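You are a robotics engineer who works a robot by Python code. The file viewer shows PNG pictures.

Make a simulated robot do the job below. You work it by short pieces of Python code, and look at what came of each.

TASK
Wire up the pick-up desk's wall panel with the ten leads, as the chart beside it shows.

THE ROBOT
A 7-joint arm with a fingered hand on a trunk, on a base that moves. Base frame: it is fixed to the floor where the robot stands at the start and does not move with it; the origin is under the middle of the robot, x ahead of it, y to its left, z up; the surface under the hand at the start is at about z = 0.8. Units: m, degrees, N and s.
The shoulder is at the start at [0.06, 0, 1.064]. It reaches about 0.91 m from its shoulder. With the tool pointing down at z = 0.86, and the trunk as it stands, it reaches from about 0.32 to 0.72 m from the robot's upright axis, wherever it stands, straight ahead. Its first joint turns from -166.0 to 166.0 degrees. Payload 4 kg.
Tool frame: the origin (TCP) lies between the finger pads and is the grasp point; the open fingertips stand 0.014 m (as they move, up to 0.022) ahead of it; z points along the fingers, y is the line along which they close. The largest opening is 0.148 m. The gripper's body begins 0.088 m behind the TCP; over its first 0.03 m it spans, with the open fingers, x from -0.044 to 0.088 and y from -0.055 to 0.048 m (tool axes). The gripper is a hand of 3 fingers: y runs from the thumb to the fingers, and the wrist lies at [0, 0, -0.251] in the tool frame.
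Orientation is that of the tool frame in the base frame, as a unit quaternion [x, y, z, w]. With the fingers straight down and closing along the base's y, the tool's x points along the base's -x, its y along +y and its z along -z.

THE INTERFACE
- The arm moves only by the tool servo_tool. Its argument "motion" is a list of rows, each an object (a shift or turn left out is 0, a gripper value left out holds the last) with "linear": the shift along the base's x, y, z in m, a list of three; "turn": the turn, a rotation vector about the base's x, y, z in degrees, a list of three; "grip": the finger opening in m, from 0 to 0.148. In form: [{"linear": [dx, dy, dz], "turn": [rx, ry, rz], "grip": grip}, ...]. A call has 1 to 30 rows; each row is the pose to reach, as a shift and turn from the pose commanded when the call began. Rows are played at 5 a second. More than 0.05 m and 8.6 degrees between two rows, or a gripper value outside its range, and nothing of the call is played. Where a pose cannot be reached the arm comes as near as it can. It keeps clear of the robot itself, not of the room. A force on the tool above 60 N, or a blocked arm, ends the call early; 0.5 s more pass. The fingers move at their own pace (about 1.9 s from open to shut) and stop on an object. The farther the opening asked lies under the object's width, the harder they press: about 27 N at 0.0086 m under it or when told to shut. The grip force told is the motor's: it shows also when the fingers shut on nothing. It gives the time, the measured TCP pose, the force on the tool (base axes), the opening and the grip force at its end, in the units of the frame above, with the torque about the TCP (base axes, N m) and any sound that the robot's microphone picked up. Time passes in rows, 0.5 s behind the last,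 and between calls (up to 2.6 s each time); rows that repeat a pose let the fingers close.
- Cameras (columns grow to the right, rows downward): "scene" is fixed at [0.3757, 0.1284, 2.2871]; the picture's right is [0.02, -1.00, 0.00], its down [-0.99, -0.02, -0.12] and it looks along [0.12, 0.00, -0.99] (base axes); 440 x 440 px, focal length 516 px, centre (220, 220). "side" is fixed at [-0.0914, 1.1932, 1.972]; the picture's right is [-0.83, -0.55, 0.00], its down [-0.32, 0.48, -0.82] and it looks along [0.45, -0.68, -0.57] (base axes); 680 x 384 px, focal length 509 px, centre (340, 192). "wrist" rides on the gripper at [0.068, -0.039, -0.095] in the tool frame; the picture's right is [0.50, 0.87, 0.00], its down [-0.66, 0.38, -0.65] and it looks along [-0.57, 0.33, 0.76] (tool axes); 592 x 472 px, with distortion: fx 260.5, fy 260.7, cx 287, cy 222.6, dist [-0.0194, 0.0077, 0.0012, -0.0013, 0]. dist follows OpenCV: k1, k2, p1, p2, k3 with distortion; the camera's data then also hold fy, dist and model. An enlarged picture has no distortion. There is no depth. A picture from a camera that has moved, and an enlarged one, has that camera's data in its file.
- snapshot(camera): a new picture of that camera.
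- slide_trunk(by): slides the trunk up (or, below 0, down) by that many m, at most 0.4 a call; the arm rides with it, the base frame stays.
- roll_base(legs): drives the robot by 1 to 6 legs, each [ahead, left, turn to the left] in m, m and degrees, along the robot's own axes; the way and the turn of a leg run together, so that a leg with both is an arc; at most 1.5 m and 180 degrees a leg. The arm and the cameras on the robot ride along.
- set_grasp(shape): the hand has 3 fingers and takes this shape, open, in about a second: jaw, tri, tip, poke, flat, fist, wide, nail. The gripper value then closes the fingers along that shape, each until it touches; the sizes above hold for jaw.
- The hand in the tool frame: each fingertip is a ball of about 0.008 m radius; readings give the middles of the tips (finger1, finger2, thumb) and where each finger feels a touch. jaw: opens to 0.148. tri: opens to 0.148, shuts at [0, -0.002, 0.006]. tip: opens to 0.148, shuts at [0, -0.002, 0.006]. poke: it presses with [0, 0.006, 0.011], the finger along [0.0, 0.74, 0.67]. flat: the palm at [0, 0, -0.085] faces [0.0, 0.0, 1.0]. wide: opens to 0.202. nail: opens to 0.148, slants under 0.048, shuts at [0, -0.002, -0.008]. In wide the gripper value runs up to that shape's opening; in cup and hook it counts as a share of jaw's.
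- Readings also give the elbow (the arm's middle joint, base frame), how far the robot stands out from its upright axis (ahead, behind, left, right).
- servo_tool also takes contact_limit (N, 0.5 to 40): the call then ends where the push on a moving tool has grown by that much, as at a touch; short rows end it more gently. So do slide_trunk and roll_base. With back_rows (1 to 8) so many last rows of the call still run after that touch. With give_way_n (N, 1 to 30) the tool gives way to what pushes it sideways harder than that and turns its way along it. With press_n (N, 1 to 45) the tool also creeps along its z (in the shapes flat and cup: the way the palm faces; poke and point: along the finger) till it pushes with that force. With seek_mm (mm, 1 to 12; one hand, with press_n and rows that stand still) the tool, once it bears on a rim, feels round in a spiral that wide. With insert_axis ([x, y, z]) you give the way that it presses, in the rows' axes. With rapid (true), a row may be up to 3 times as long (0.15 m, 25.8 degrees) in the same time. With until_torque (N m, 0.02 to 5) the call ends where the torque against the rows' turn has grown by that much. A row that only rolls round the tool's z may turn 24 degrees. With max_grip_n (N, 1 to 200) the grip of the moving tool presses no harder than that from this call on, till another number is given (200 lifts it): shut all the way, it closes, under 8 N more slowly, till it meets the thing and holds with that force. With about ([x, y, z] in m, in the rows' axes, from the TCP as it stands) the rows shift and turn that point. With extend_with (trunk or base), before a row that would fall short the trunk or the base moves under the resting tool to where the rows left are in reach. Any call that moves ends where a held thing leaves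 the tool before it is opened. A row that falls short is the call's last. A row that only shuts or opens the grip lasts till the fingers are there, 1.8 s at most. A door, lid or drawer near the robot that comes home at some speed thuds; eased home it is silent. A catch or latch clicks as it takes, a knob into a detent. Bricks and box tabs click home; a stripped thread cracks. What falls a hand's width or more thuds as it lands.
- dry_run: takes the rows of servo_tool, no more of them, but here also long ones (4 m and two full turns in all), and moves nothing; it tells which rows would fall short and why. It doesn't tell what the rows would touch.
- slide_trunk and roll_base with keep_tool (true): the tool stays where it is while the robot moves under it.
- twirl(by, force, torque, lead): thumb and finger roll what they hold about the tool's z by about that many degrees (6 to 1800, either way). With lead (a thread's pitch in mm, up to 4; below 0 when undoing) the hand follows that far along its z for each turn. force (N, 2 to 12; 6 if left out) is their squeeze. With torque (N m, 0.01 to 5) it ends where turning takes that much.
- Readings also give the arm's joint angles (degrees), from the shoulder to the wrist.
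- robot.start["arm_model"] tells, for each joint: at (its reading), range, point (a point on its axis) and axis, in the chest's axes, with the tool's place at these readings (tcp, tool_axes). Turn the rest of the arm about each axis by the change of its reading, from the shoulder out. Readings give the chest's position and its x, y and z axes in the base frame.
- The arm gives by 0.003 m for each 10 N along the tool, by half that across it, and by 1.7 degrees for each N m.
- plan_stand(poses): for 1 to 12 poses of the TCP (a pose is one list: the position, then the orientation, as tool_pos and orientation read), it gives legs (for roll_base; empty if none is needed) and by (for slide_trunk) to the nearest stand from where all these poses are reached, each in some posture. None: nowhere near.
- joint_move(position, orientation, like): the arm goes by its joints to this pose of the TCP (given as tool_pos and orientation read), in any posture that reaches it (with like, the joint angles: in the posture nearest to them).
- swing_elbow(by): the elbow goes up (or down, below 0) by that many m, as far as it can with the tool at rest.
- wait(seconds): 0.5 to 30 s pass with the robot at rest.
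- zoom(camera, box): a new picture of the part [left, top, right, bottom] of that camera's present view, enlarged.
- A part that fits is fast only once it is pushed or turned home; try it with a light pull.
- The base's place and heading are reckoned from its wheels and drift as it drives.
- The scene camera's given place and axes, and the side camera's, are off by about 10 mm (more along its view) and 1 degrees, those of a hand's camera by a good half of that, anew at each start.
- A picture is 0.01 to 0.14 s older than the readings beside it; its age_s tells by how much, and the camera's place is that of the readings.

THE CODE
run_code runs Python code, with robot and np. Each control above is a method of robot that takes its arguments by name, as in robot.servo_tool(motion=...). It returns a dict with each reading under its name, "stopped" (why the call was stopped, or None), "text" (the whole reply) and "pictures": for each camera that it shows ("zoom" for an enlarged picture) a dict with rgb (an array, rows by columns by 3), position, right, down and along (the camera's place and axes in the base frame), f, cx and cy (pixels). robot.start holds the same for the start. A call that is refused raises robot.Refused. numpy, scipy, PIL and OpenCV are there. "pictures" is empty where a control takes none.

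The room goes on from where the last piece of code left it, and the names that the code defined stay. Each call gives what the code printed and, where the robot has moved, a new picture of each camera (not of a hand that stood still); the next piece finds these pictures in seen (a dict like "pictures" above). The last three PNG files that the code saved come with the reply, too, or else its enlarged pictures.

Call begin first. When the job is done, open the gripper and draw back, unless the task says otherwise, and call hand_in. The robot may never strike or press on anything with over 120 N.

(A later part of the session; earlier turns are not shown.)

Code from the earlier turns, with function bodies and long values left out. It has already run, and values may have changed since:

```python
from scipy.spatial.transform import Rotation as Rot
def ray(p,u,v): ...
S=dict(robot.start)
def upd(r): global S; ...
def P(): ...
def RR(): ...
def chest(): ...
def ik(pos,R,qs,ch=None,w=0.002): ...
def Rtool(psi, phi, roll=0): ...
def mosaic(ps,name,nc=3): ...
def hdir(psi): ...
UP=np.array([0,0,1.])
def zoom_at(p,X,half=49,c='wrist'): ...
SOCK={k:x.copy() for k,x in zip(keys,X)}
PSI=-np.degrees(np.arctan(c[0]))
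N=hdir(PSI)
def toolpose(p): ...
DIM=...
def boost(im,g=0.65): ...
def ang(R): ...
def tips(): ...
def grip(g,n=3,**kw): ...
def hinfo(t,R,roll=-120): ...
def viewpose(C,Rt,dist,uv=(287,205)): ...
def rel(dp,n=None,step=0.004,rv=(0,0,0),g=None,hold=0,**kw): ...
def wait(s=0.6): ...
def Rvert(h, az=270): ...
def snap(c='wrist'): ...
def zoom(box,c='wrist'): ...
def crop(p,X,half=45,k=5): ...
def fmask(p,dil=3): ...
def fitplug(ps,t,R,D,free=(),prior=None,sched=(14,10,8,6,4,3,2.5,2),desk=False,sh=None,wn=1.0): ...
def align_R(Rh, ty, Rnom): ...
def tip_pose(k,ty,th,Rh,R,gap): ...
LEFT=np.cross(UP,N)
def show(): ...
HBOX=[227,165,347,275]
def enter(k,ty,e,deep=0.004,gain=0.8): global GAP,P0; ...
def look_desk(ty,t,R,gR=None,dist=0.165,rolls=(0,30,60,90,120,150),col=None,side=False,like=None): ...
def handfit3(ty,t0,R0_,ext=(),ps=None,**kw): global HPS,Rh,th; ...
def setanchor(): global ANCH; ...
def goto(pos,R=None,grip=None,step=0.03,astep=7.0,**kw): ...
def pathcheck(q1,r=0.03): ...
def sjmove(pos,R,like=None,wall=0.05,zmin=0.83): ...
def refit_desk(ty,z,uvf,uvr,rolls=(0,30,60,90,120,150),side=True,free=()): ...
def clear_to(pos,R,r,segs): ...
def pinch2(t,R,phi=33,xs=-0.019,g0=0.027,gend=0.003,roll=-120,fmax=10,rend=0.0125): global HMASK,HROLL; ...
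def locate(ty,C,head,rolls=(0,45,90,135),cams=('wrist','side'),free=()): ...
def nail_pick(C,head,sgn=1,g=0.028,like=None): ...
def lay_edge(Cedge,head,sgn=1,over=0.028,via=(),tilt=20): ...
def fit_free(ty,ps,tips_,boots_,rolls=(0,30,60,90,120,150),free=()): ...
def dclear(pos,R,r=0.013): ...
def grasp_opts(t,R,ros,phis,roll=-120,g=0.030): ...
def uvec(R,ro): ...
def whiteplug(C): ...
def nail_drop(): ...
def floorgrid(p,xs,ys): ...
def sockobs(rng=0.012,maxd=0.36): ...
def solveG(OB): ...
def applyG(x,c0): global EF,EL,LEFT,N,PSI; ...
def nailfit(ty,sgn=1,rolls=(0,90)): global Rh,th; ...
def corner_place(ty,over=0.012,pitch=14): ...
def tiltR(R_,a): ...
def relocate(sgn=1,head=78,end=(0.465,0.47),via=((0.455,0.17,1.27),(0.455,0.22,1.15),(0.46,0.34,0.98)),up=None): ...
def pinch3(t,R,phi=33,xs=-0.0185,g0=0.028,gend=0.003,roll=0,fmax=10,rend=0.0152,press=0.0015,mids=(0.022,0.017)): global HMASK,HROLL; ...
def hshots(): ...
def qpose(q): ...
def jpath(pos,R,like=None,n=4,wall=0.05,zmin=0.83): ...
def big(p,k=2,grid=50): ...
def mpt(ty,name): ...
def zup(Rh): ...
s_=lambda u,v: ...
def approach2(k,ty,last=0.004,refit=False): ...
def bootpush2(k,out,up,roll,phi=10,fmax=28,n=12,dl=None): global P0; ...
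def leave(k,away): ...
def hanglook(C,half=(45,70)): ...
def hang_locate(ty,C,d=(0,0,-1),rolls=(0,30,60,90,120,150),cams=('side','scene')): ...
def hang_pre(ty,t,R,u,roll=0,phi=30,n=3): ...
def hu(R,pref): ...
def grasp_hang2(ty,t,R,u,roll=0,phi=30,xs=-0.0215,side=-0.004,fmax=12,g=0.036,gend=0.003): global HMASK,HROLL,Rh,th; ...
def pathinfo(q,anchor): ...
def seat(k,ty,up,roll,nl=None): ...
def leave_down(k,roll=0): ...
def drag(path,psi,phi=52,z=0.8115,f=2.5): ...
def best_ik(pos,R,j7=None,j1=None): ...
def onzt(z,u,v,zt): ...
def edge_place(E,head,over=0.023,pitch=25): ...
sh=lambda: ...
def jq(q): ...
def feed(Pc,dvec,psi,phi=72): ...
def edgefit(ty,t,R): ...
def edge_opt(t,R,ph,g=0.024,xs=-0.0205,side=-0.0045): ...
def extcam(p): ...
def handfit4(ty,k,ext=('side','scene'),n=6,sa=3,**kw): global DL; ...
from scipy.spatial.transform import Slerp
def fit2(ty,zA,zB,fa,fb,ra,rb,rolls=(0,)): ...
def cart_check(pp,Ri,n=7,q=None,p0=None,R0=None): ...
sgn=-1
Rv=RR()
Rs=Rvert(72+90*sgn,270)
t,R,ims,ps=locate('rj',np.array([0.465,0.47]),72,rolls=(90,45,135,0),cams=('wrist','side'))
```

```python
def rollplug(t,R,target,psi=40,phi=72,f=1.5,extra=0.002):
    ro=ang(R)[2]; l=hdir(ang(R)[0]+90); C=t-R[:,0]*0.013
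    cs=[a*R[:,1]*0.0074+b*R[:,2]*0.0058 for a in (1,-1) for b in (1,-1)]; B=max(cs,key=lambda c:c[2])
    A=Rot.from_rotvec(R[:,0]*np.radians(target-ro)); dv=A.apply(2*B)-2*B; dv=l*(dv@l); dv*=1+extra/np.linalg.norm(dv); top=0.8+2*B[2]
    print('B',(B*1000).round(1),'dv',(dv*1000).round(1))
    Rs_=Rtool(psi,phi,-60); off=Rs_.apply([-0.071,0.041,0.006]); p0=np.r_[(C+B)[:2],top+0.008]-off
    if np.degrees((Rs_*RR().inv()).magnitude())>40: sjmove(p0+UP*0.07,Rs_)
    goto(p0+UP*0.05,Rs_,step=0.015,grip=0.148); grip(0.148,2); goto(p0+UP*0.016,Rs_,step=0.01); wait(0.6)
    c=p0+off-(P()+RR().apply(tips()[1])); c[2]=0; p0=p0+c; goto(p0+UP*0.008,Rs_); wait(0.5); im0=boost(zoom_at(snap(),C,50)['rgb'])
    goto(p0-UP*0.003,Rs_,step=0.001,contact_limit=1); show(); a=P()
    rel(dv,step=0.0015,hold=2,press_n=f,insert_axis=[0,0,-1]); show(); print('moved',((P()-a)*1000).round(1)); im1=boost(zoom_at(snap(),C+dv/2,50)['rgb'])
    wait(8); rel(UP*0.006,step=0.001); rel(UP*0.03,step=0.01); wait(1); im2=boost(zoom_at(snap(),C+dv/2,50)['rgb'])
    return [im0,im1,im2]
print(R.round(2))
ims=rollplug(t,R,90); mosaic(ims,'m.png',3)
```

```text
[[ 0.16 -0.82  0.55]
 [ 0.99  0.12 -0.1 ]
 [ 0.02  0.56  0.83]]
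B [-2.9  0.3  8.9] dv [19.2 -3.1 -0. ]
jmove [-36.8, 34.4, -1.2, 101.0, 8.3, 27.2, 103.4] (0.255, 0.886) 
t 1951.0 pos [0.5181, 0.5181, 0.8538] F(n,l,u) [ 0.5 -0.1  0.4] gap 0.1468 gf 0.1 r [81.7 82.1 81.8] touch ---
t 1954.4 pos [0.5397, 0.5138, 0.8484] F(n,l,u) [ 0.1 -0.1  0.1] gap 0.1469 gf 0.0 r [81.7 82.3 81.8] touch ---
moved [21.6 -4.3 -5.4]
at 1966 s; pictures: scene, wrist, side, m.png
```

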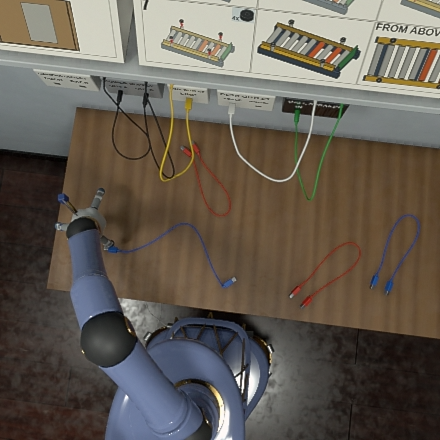

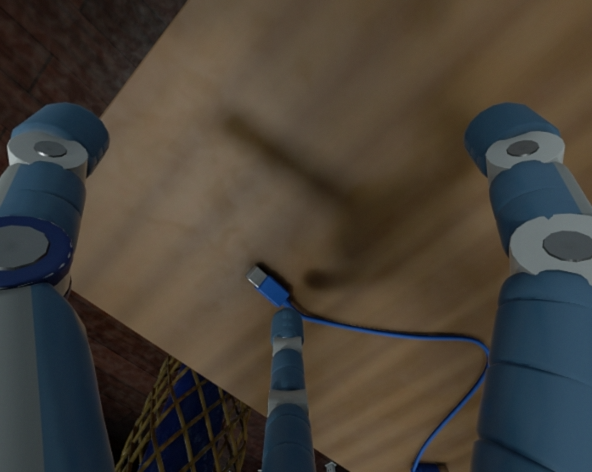

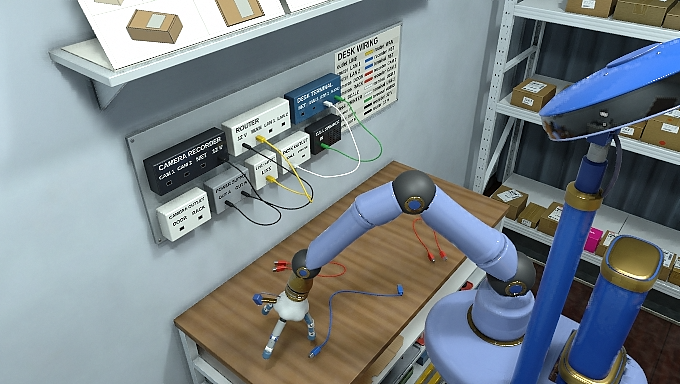

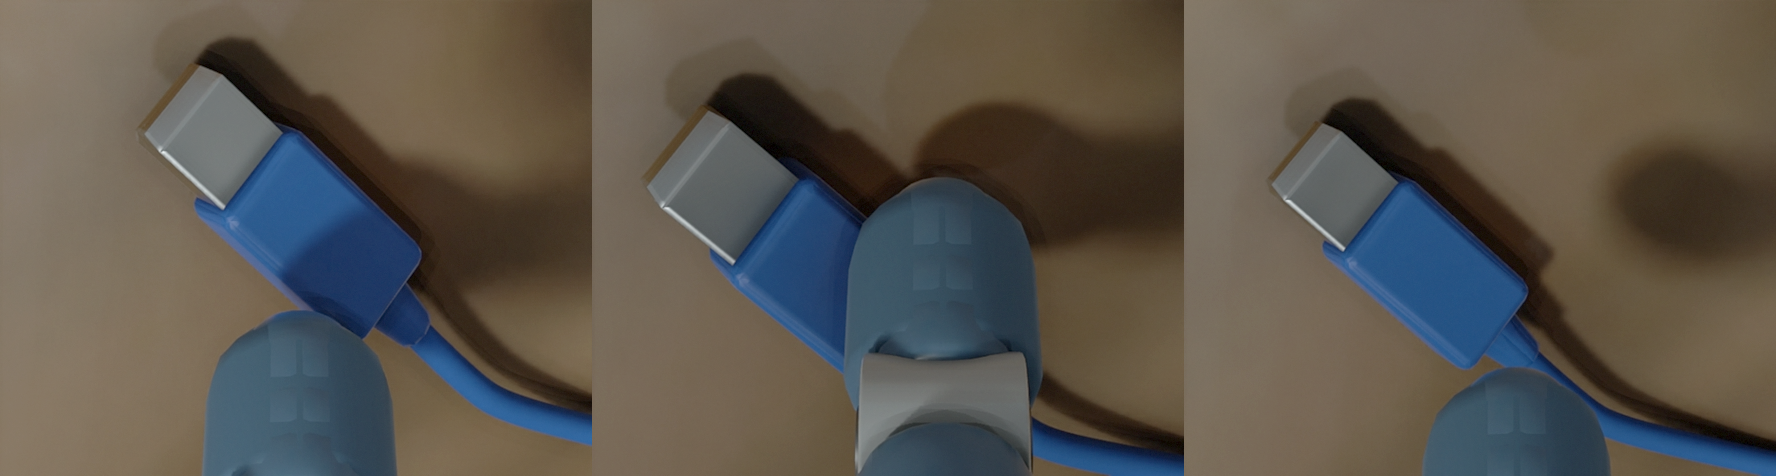

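```python
t1,R1,ims,ps=locate('rj',t-R[:,0]*0.013,80,rolls=(90,45,0),cams=('wrist','side')); mosaic(ims,'m.png',2); print((t1-t)*1000)
a=zoom_at(snap('side'),np.array([0.37,0.13,0.807]),57,'side'); b=zoom_at(snap('scene'),np.array([0.37,0.13,0.807]),37,'scene'); mosaic([a,b],'m2.png',2)
```

```text
located [0.4663 0.482  0.8084] [81.5 -0.  34.7] [(0.64, 34), (0.64, 34), (0.63, 29), (0.42, 96), (0.42, 53)] {}
[ 0.5793  0.7338 -0.6939]
at 1966 s; pictures: m.png, m2.png
```

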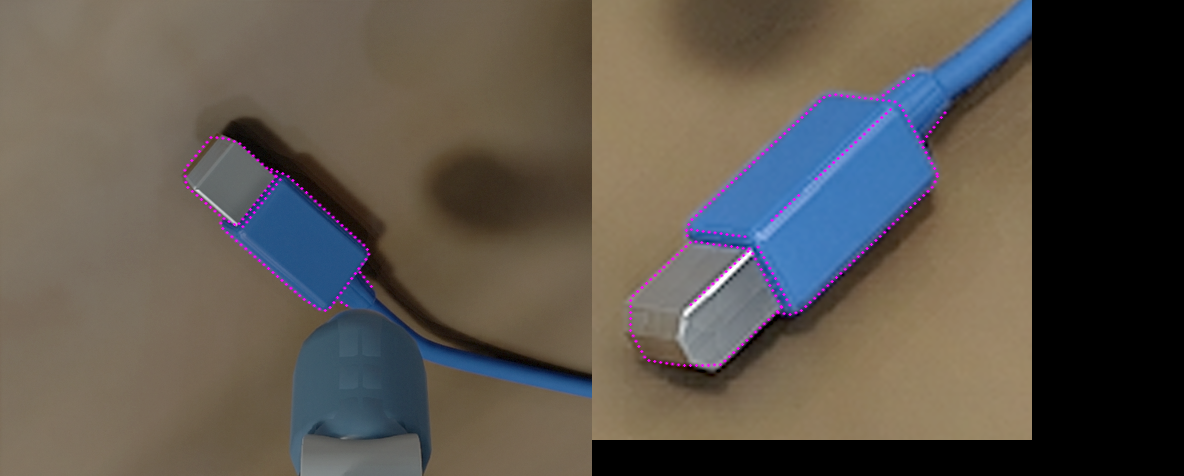

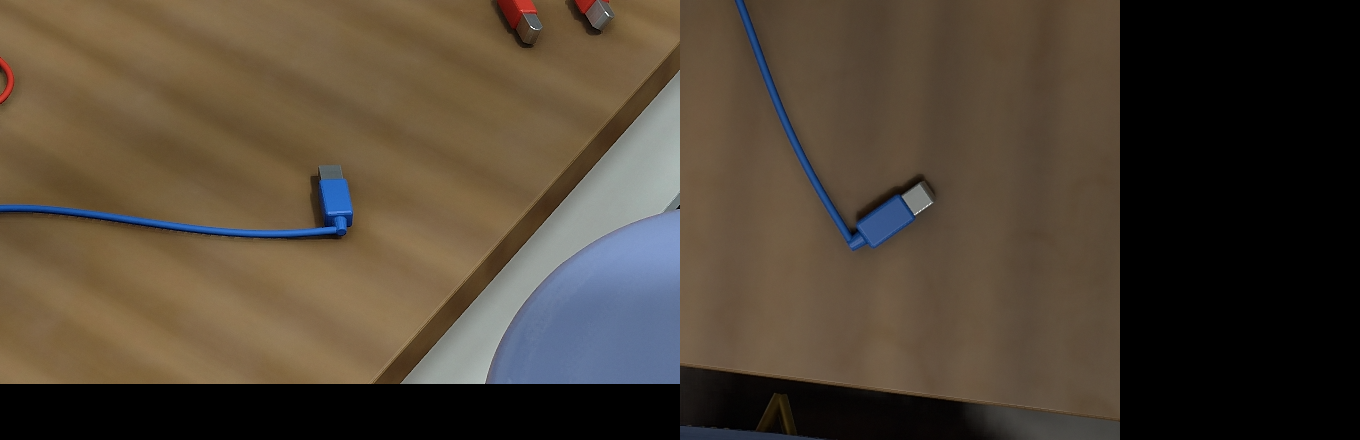

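```python
C=t1-R1[:,0]*0.013
ps2=[zoom_at(snap(),C,45),crop(zoom_at(snap('side'),C,57,'side'),C,55,4)]
for p in ps2: p['mask']=fmask(p)
t2,R2,D,sco=fitplug(ps2,t1,R1,DIM['rj'],sched=(8,6,4,3,2)); print(t2,ang(R2),sco,ps2[1]['SH'])
print(tips(), P()+RR().apply(tips()[1]))
```

```text
[0.4664 0.4821 0.8086] [81.6 -0.  34.8] 0.6073440382364956 [-0.001   0.0011]
[[ 0.0706  0.0412  0.006 ]
 [-0.0713  0.0412  0.0061]
 [-0.0003 -0.0818  0.0065]] [0.4811 0.4665 0.8543]
at 1966 s; pictures: 2790_zoom.png, 2792_zoom.png
```

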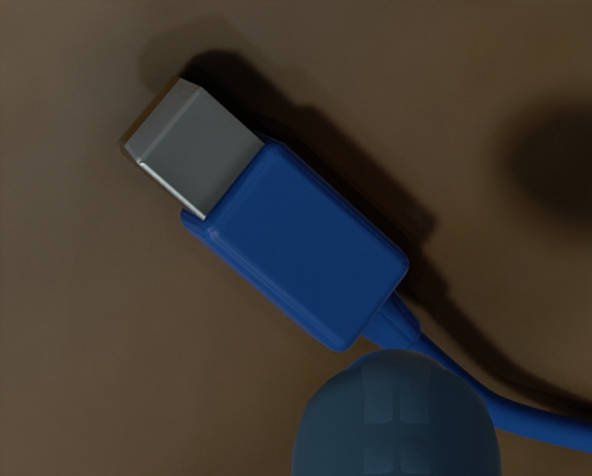

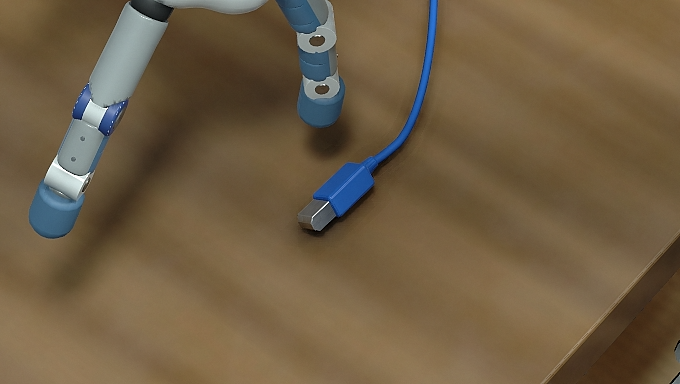

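```python
t,R=t2,R2; grip(0.06,2)
gR=Rtool(ang(R)[0],33,0); vp=viewpose(t-R[:,0]*0.012,gR,0.165); q,e,a_=best_ik(vp+UP*0.03,gR); print(q.round(0),pathcheck(q))
jpath(vp+UP*0.03,gR,n=3)
t,R,ims,z=look_desk('rj',t,R,gR,rolls=(34,),side=True); mosaic(ims,'m.png',2); print(S['joint angles'])
```

```text
[  1.  48.   7. 116.  84.  52.  20.] (0.235, 0.818)
Traceback (most recent call last):
  File "code273", line 3, in <module>
    jpath(vp+UP*0.03,gR,n=3)
    ~~~~~^^^^^^^^^^^^^^^^^^^
  File "code170", line 3, in jpath
    if e>0.003 or a>1 or mw<wall or mz<zmin: raise RuntimeError('joint path not ok %s %.3f %.1f wall %.3f z %.3f'%(q.round(0),e,a,mw,mz))
                                             ^^^^^^^^^^^^^^^^^^^^^^^^^^^^^^^^^^^^^^^^^^^^^^^^^^^^^^^^^^^^^^^^^^^^^^^^^^^^^^^^^^^^^^^^^^^^
RuntimeError: joint path not ok [  1.  48.   7. 116.  84.  52.  20.] 0.000 0.0 wall 0.235 z 0.818
at 1968 s; pictures: scene, wrist, side
```

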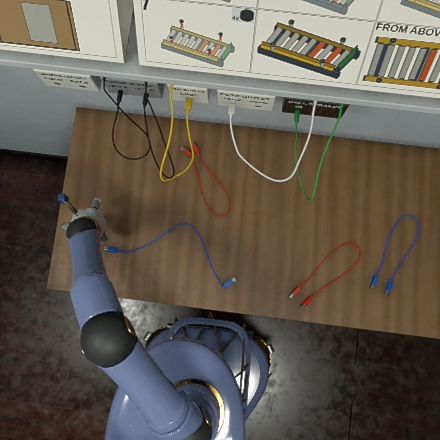

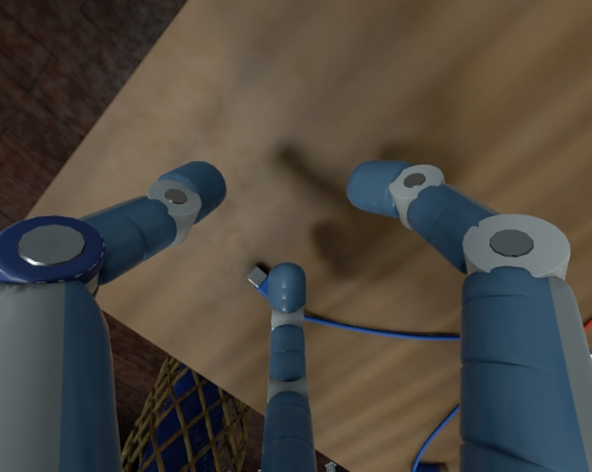

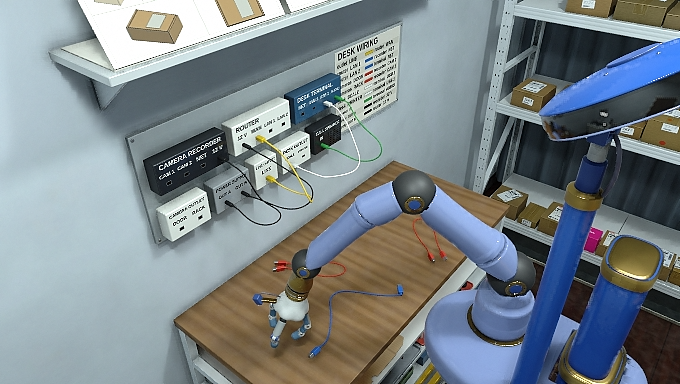

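```python
rel(UP*0.05,step=0.02); jpath(vp+UP*0.08,gR,n=3)
t,R,ims,z=look_desk('rj',t,R,gR,rolls=(34,),side=True); mosaic(ims,'m.png',2); print(S['joint angles'],P())
```

```text
jpath [-1.1, 39.8, 4.4, 118.3, 81.1, 54.7, 26.8] 0.235 0.869
desk fit [0.4666 0.4802 0.8082] [81.7 -0.1 32.1] [(0.66, 32)]
[0.0, 52.6, 5.4, 114.7, 86.1, 52.6, 15.7] [0.4775 0.4304 0.8444]
at 1975 s; pictures: scene, wrist, side, m.png
```

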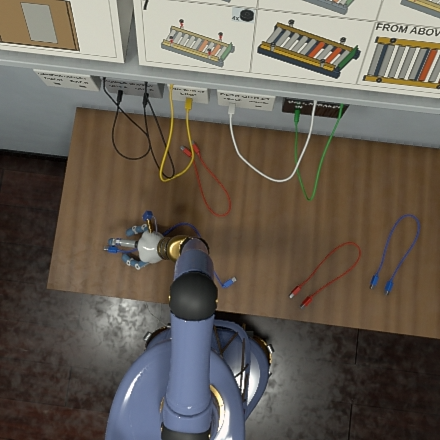

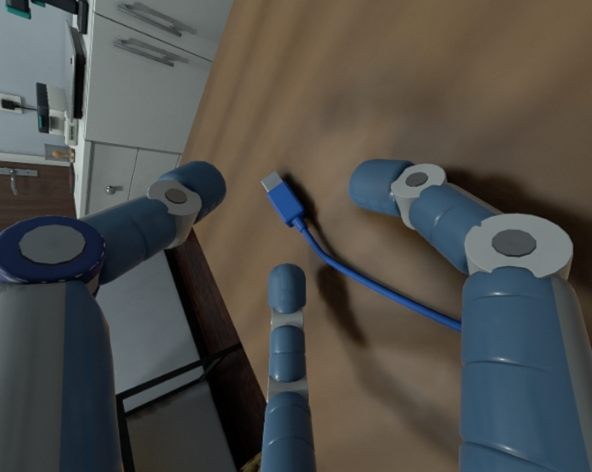

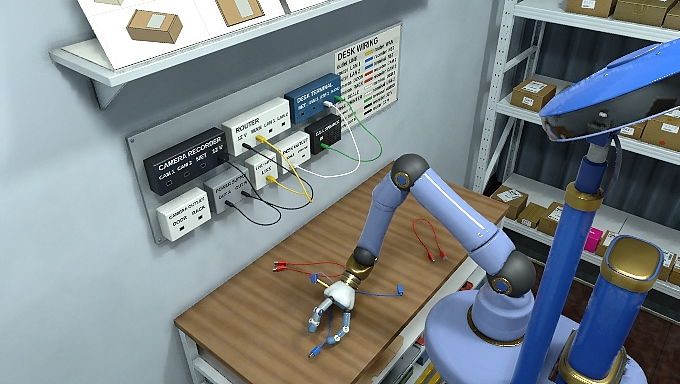

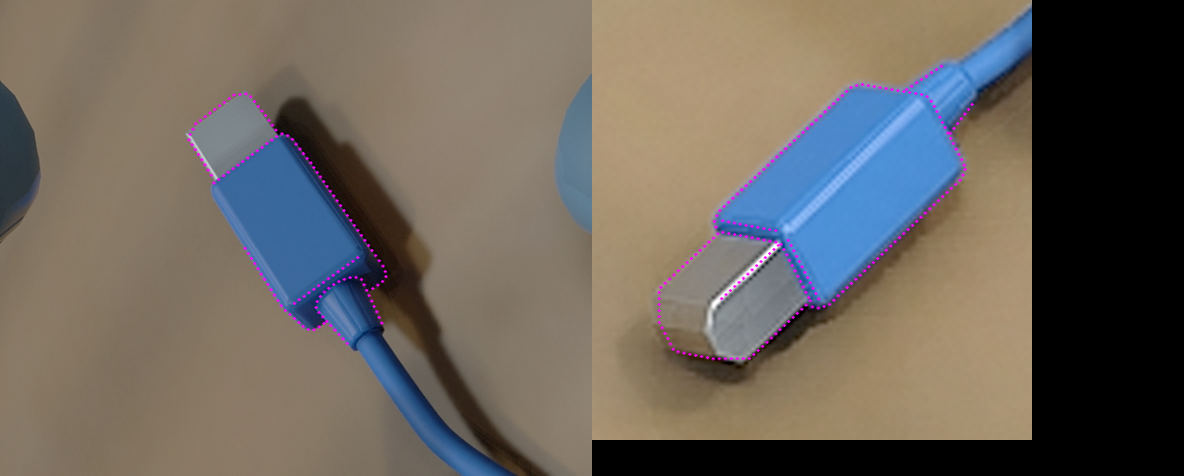

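```python
gp,gR=pinch3(t,R,phi=33,xs=-0.0185,g0=0.036,gend=0.004,roll=0,fmax=10,rend=0.0195,press=0.001,mids=(0.030,0.025))
im0=boost(zoom(HBOX)['rgb']); s0=crop(zoom_at(snap('side'),t,57,'side'),t-R[:,0]*0.01,55,4)
tp,Rt=toolpose(snap()); th,Rh=Rt.T@(t-tp),Rt.T@R; print(hinfo(th,Rh,0))
rel(UP*0.012,step=0.003); wait(1.5); show(); ims=handfit3('rj',th,Rh,ext=('side','scene'),n=6,rolls=(0,-25,35)); mosaic([im0,s0,im0*0]+ims,'m.png',3)
```

```text
STOPPED stopped in row 6: the force on the tool changed by as much a
t 1979.5 pos [0.4643, 0.4629, 0.822] F(n,l,u) [ 0.2 -0.7  2.5] gap 0.0359 gf 0.0 r [24.6 25.5 26.1] touch XX-
  stopped: stopped in row 6: the force on the tool changed by as much as was aske
  desk vs plan -0.8
t 1982.2 pos [0.4635, 0.4619, 0.8185] F(n,l,u) [ 0.1 -0.   6.4] gap 0.0249 gf 0.1 r [20.1 20.2 20.7] touch XX-
t 1983.8 pos [0.4646, 0.4634, 0.8153] F(n,l,u) [0.  0.1 0.2] gap 0.0116 gf 9.7 r [11.9 13.9  7.2] touch XXX
front(fwd,left,up) [20.09  2.26  5.35] yaw,tilt,roll [-0.1 33.1 32.1]
t 1986.4 pos [0.4646, 0.4628, 0.8277] F(n,l,u) [-0.3 -0.2 -0. ] gap 0.0118 gf 9.6 r [11.9 14.1  7.2] touch XXX
    front(fwd,left,up) [23.27  1.8   4.82] yaw,tilt,roll [ 1.2 31.3  1.8] 0.48 [array([-0.9,  0.2]), array([-1.8,  0.1])]
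    front(fwd,left,up) [23.27  1.8   4.82] yaw,tilt,roll [ 1.2 31.3  1.8] 0.47 [array([-0.9,  0.2]), array([-1.8,  0.1])]
    front(fwd,left,up) [23.27  1.8   4.82] yaw,tilt,roll [ 1.2 31.3  1.8] 0.47 [array([-0.9,  0.2]), array([-1.8,  0.1])]
at 1986 s; pictures: scene, wrist, side, m.png
```

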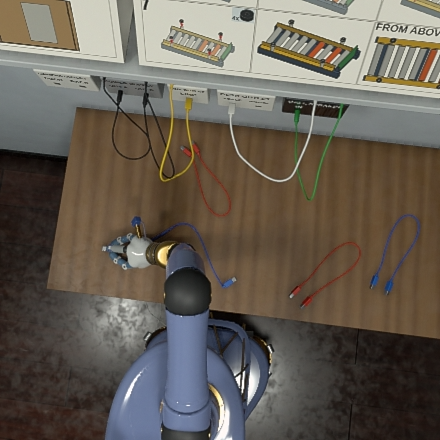

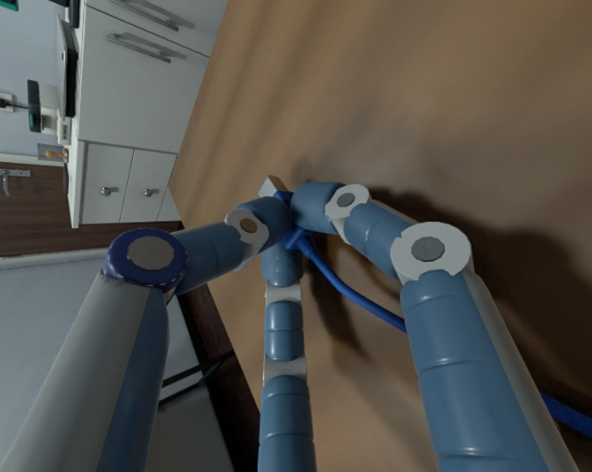

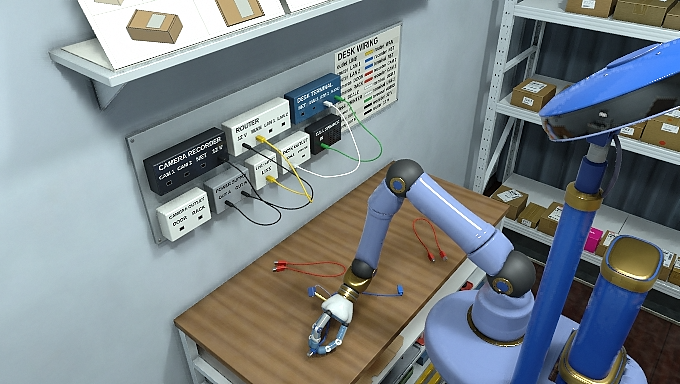

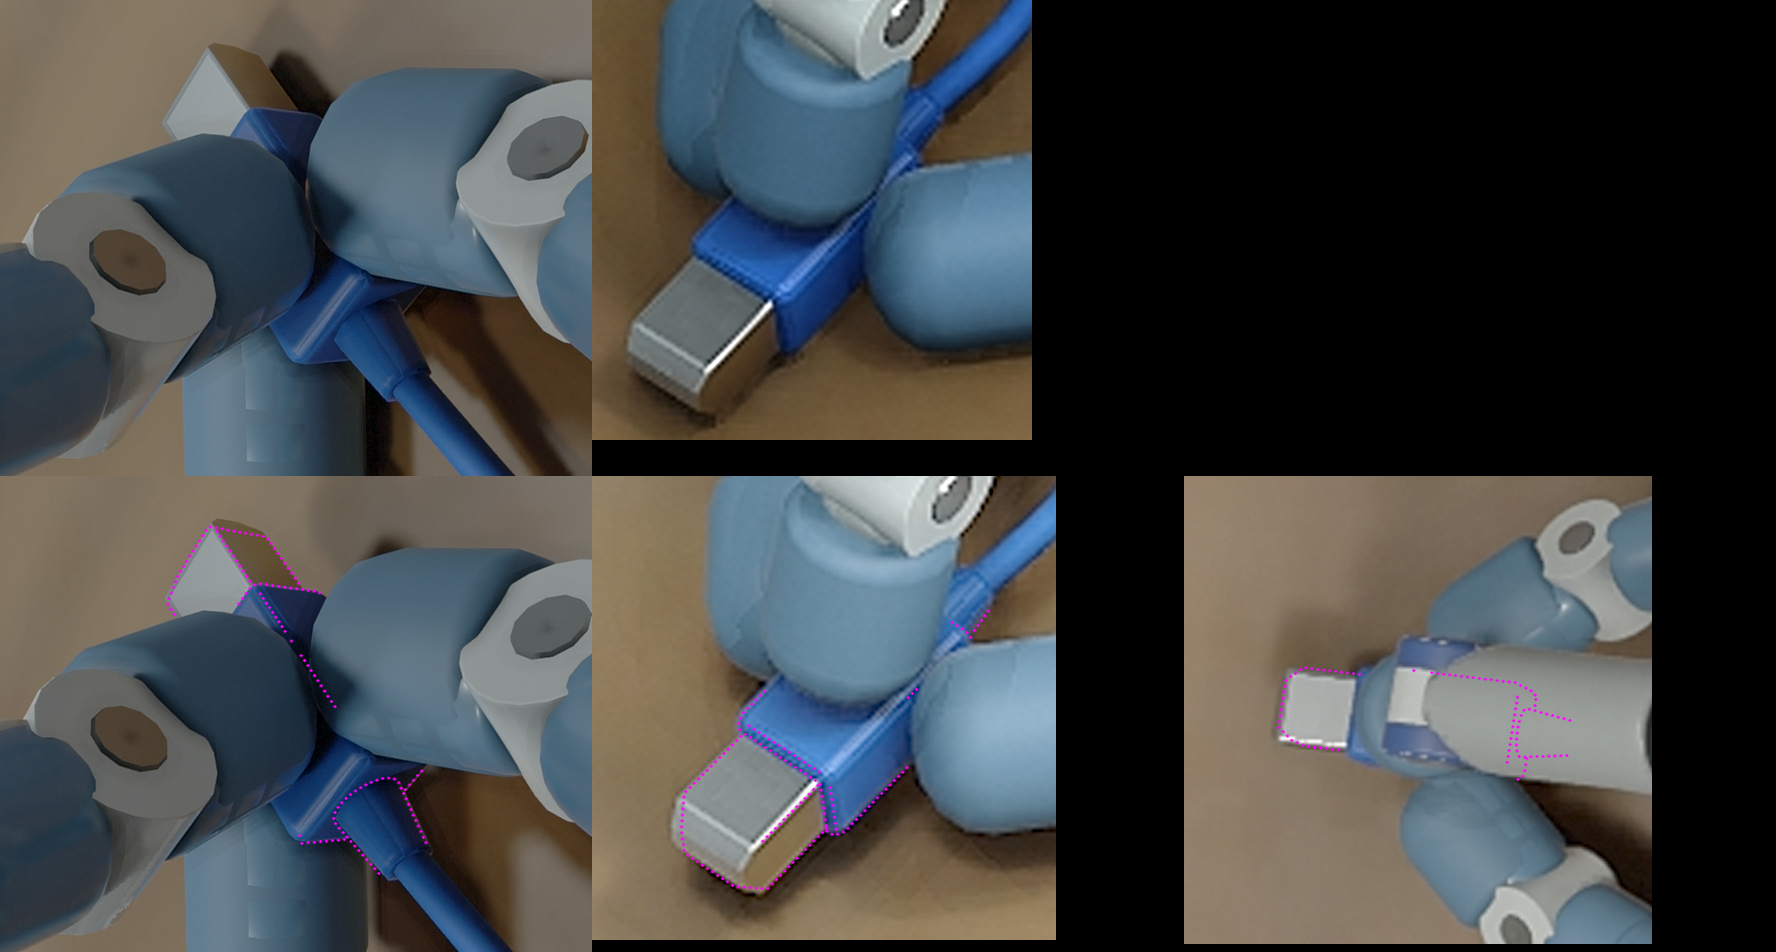

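```python
s=snap('side'); sc=snap('scene')
def edge2(r1,r2):
    A=np.array([[r1[1]@N,-r2[1]@N],[r1[1][2],-r2[1][2]]]); b=np.array([(r2[0]-r1[0])@N,(r2[0]-r1[0])[2]]); s_=np.linalg.solve(A,b); X=r1[0]+r1[1]*s_[0]; return X,(SOCK['LINE']-X)@N
print('shelf front lower edge',edge2(ray(s,200,53),ray(sc,140,79)))
setanchor(); k='RNET'
goto(P()+UP*0.12,RR(),step=0.012); show()
Ri=align_R(Rh,'rj',Rtool(PSI,31,0)); pp=tip_pose(k,'rj',th,Rh,Ri,0.12)+LEFT*0.03
sl=Slerp([0,1],Rot.concatenate([RR(),Ri])); pm=np.array([0.53,0.49,1.27]); Rm=sl(0.5)
q=cart_check(pm,Rm,4); q=cart_check(pp,Ri,4,q,pm,Rm); q=cart_check(tip_pose(k,'rj',th,Rh,Ri,-0.018),Ri,3,q,pp,Ri)
```

```text
shelf front lower edge (array([0.6644, 0.5177, 1.6303]), np.float64(0.16151329097519532))
t 1988.9 pos [0.4644, 0.4631, 0.9483] F(n,l,u) [-0.4 -0.8  0.3] gap 0.0122 gf 10.0 r [12.4 14.1  7.2] touch XXX
[ -2.  35.   9. 122.  84.  51.  28.] 0.0 w [0.43 0.26 1.09] c [0.52 0.4  1.03]
[ -5.  16.  10. 126.  90.  43.  46.] 0.0 w [0.4  0.28 1.19] c [0.52 0.39 1.14]
[ -8.   2.  13. 122.  81.  30.  77.] 0.0 w [0.38 0.32 1.3 ] c [0.52 0.39 1.25]
[  1.  -4.  29. 108.  35.  22. 139.] 0.0 w [0.36 0.37 1.41] c [0.52 0.4  1.36]
[  1.  -4.  29. 108.  35.  22. 139.] 0.0 w [0.36 0.37 1.41] c [0.52 0.4  1.36]
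[-109.   11.  -83.  101.   17.   20.  171.] 0.0001 w [0.38 0.41 1.41] c [0.54 0.4  1.36]
[-96.  36. -89.  89.  42.  32. 171.] 0.0 w [0.41 0.46 1.41] c [0.57 0.41 1.37]
[ -75.   76. -126.   76.   90.   68.  171.] 0.006 w [0.45 0.52 1.42] c [0.6  0.43 1.37]
[ -75.   77. -126.   76.   90.   68.  171.] 0.006 w [0.45 0.52 1.42] c [0.6  0.43 1.37]
[ -66.   72. -118.   65.   90.   62.  171.] 0.0086 w [0.52 0.49 1.42] c [0.66 0.4  1.37]
[ -55.   69. -110.   52.   90.   56.  171.] 0.0147 w [0.59 0.47 1.42] c [0.73 0.38 1.37]
at 1989 s; pictures: scene, wrist, side
```

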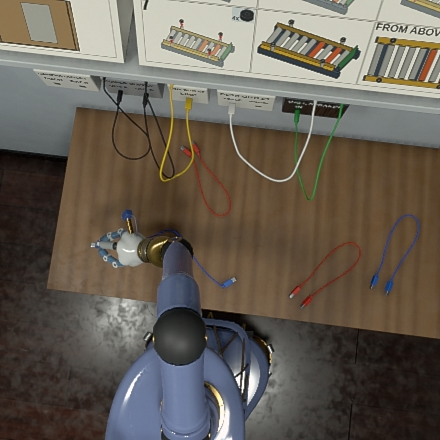

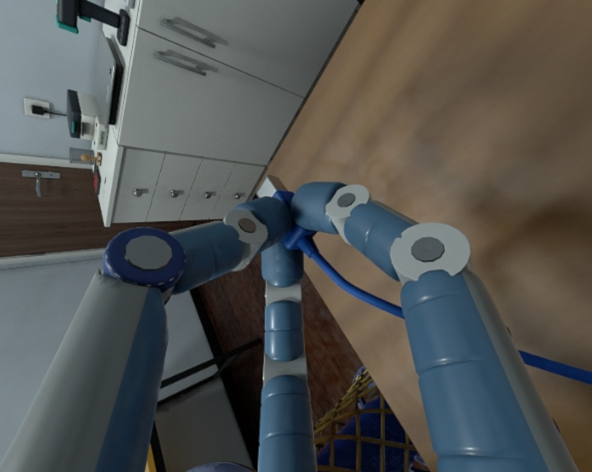

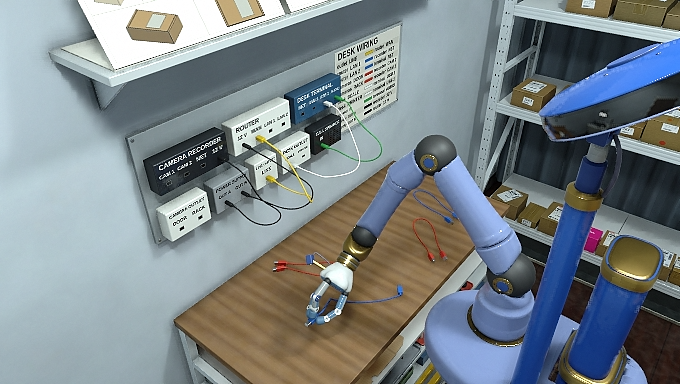

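```python
goto(np.array([0.50,0.46,1.22]),sl(0.2),step=0.014,astep=4); upd(robot.slide_trunk(by=float(1.15-chest()[0][2]))); show(); print(chest()[0],S['joint angles'])
pf=tip_pose(k,'rj',th,Rh,Ri,-0.018)
for like in ([-30,25,0,70,-40,50,-140],[-30,25,0,70,140,-50,40]):
    q,e,a_=ik(pp,Ri,like); print(q.round(0),e,pathcheck(q),pathinfo(q,SOCK[k])[1]); print('   end',ik(pf,Ri,q))
```

```text
t 1994.4 pos [0.4999, 0.4586, 1.2565] F(n,l,u) [0.3 0.  0.4] gap 0.0109 gf 9.9 r [12.4 14.1  7.2] touch XXX
[-0.0096  0.2361  1.1474] [-6.2, 1.5, 6.3, 111.1, 65.1, 50.9, 85.7]
[ -44.   24.   -4.   76.  -54.   46. -110.] 4.950743920380142e-06 (0.126, 1.158) [[0.5, 0.46, 1.26], [0.5, 0.46, 1.22], [0.52, 0.45, 1.19], [0.55, 0.43, 1.19], [0.59, 0.43, 1.2], [0.63, 0.45, 1.23], [0.67, 0.48, 1.29]]
   end (array([ -28.3056,   46.8356,    4.8716,   37.8842,  -43.8136,   49.6059, -134.0309]), np.float64(2.01417009405693e-05), np.float64(0.007039209701747413))
[-44.  24.  -4.  76. 126. -46.  70.] 4.948323975471021e-06 (0.099, 1.232) [[0.5, 0.46, 1.26], [0.58, 0.47, 1.29], [0.64, 0.48, 1.33], [0.68, 0.47, 1.34], [0.7, 0.47, 1.34], [0.69, 0.47, 1.32], [0.67, 0.48, 1.29]]
   end (array([-28.2997,  46.8348,   4.8618,  37.8827, 136.1994, -49.5981,  45.9637]), np.float64(2.0136277329978875e-05), np.float64(0.007036903954164199))
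at 1994 s; pictures: scene, wrist, side
```

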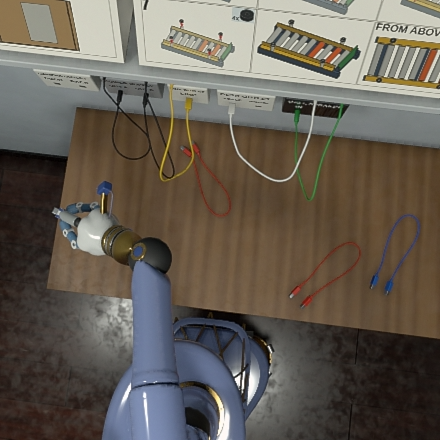

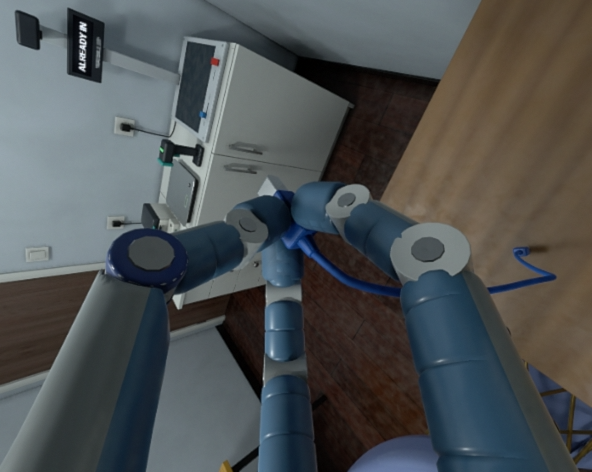

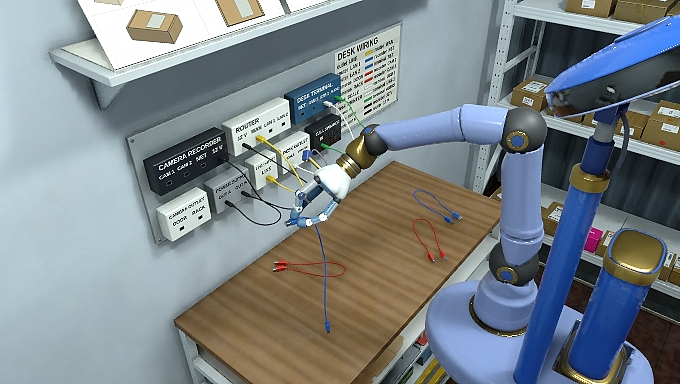

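```python
pp=tip_pose(k,'rj',th,Rh,Ri,0.13)+LEFT*0.02
jpath(pp,Ri,like=[-44,24,-4,76,126,-46,70],n=5); wait(3); show()
goto(tip_pose(k,'rj',th,Rh,Ri,0.085),Ri,step=0.006); wait(1.5); print(S['joint angles'])
ims=handfit4('rj',k,n=6); mosaic(ims,'m.png',3)
```

```text
jpath [-41.2, 21.6, 0.1, 80.5, 121.8, -45.8, 72.9] 0.11 1.232
t 2004.1 pos [0.655, 0.4726, 1.2874] F(n,l,u) [ 0.1 -0.1 -0.2] gap 0.0114 gf 10.0 r [12.5 13.5  6.9] touch XXX
[-37.3, 25.6, -1.6, 74.3, 126.9, -42.3, 65.9]
DL [ 0.5 -0.6  1.2] ['RNET', 'CAM2', 'RACK']
    front(fwd,left,up) [23.34  1.55  4.91] yaw,tilt,roll [ 0.6 36.1 -2.1] 0.53 [array([-0.6,  0.5]), array([0.7, 0.4])]
    front(fwd,left,up) [23.34  1.55  4.91] yaw,tilt,roll [ 0.6 36.1 -2.2] 0.53 [array([-0.6,  0.5]), array([0.7, 0.4])]
    front(fwd,left,up) [23.34  1.55  4.91] yaw,tilt,roll [ 0.6 36.1 -2.1] 0.53 [array([-0.5,  0.5]), array([0.7, 0.4])]
at 2008 s; pictures: scene, wrist, side, m.png
```

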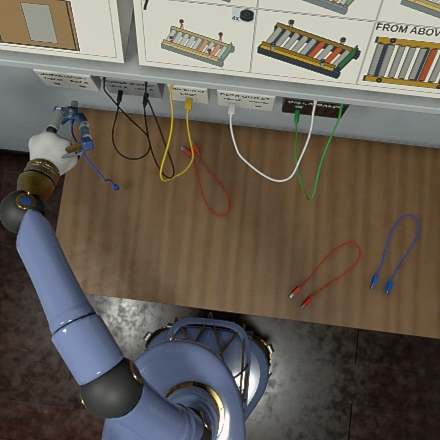

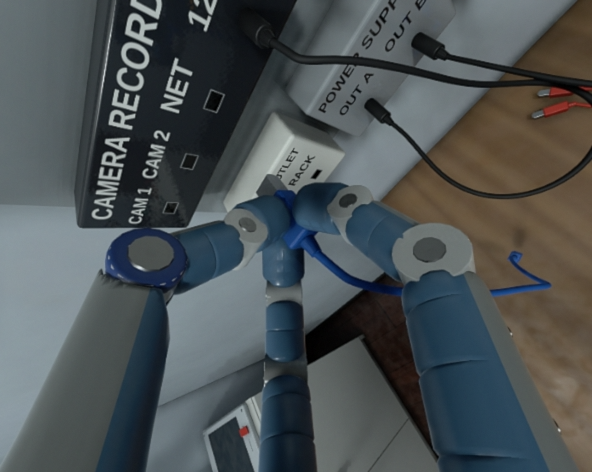

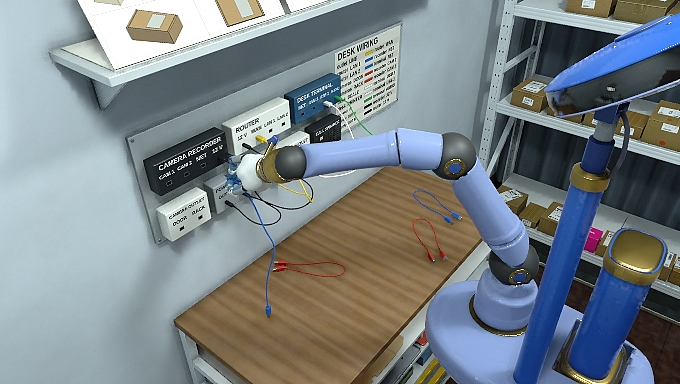

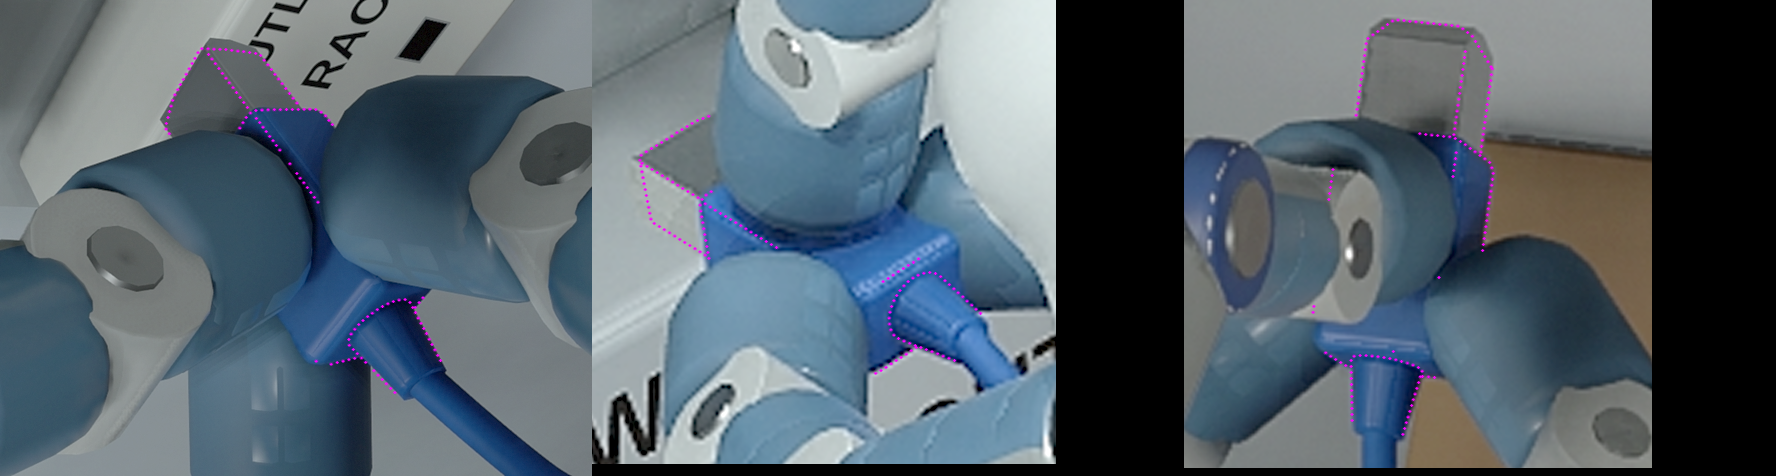

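```python
setanchor()
Ri=align_R(Rh,'rj',RR()); goto(tip_pose(k,'rj',th,Rh,Ri,0.06),Ri,step=0.006,astep=3); wait(1)
ims0=handfit4('rj',k,n=3); setanchor()
e,ims=approach2(k,'rj',last=0.005); show(); print(S['joint angles']); mosaic(ims0+ims,'m.png',2)
```

```text
DL [-0.6  0.1  1.3] ['RNET', 'CAM2', 'RACK']
    front(fwd,left,up) [23.53  1.83  4.88] yaw,tilt,roll [ 0.9 37.  -2. ] 0.54 [array([-0.9,  0.7]), array([0.4, 0.2])]
    front(fwd,left,up) [23.55  1.84  4.87] yaw,tilt,roll [ 0.9 37.  -2. ] 0.54 [array([-0.9,  0.7]), array([0.4, 0.2])]
    front(fwd,left,up) [23.54  1.84  4.87] yaw,tilt,roll [ 1.  37.  -1.9] 0.54 [array([-0.9,  0.7]), array([0.3, 0.2])]
RNET: cam [ 1.7 -0.   1.8] [] 1.52 | err n,l,u [14.02  0.65 -0.15] | plug ypr [-0.2  0.2 -0.1] | fit 0.00 front(fwd,left,up) [23.53  1.83  4.88] yaw,tilt,roll [ 0.9 37.  -2. ] gap 0.0122
RNET: cam [0.5 0.3 0.6] [] 1.24 | err n,l,u [ 5.79  0.13 -0.15] | plug ypr [ 0.3 -0.3 -0. ] | fit 0.00 front(fwd,left,up) [23.53  1.83  4.88] yaw,tilt,roll [ 0.9 37.  -2. ] gap 0.0122
t 2017.7 pos [0.7762, 0.4386, 1.29] F(n,l,u) [-0.4  0.1 -0.4] gap 0.0122 gf 10.2 r [12.5 14.4  6.8] touch XXX
[-26.4, 43.6, 8.4, 40.1, 142.0, -53.4, 43.4]
at 2018 s; pictures: scene, wrist, side, m.png
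```

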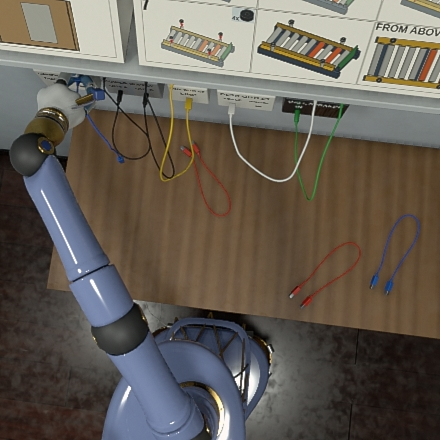

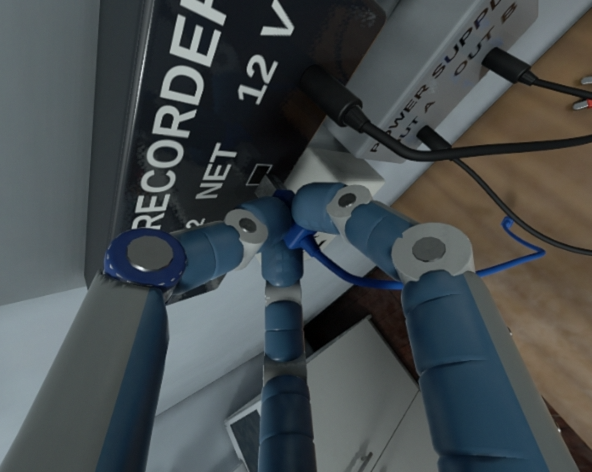

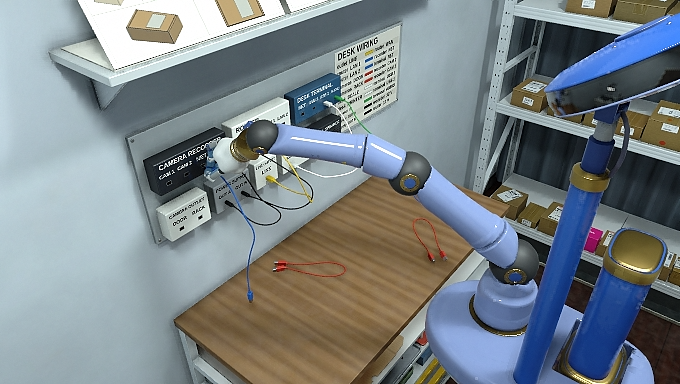

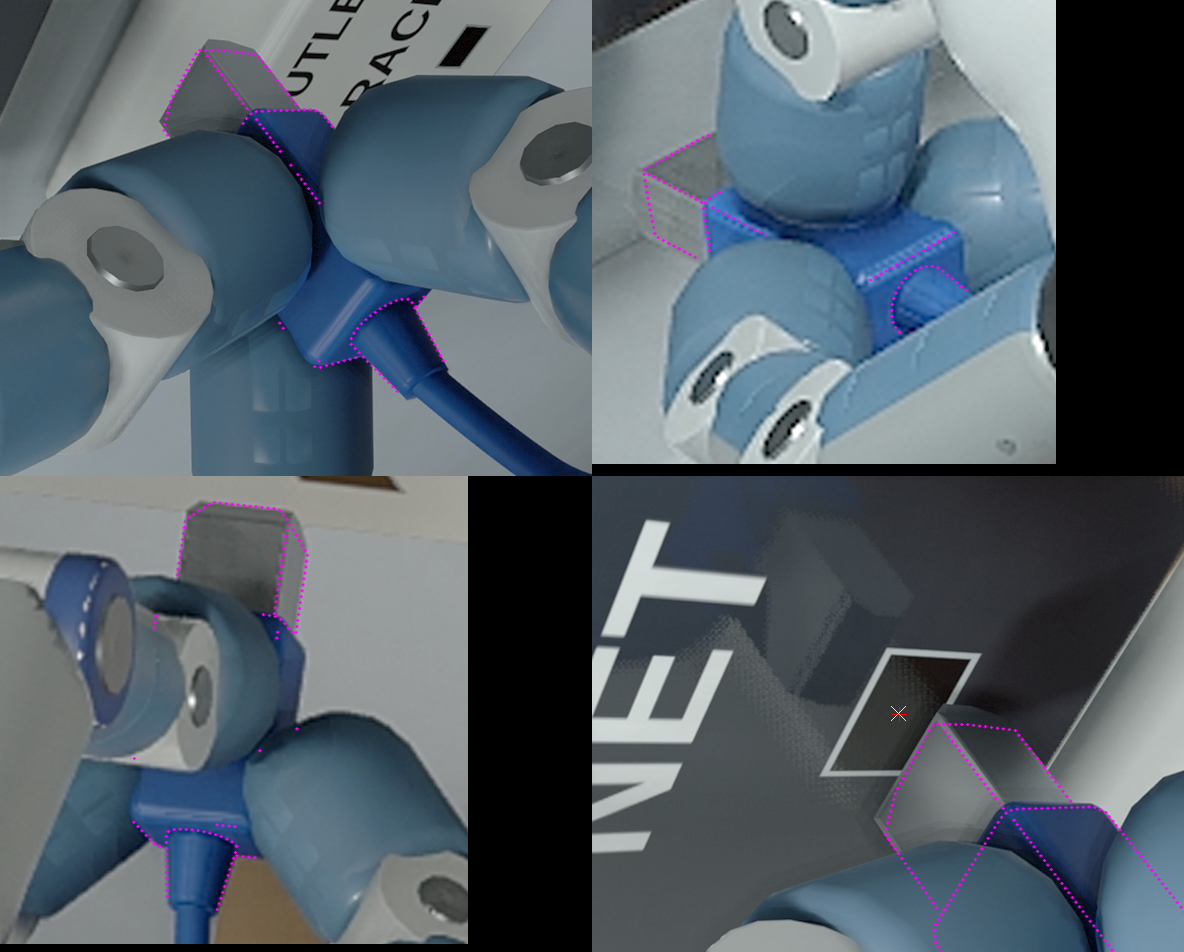

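```python
ok=enter(k,'rj',e,deep=0.003,gain=0.5)
z=zoom(HBOX)
```

```text
t 2021.8 pos [0.7844, 0.4389, 1.2893] F(n,l,u) [-1.6  0.5 -0.6] gap 0.0126 gf 10.4 r [12.4 13.6  7. ] touch XXX
adv 2.3 
at 2022 s; pictures: scene, wrist, side, 2886_zoom.png
```

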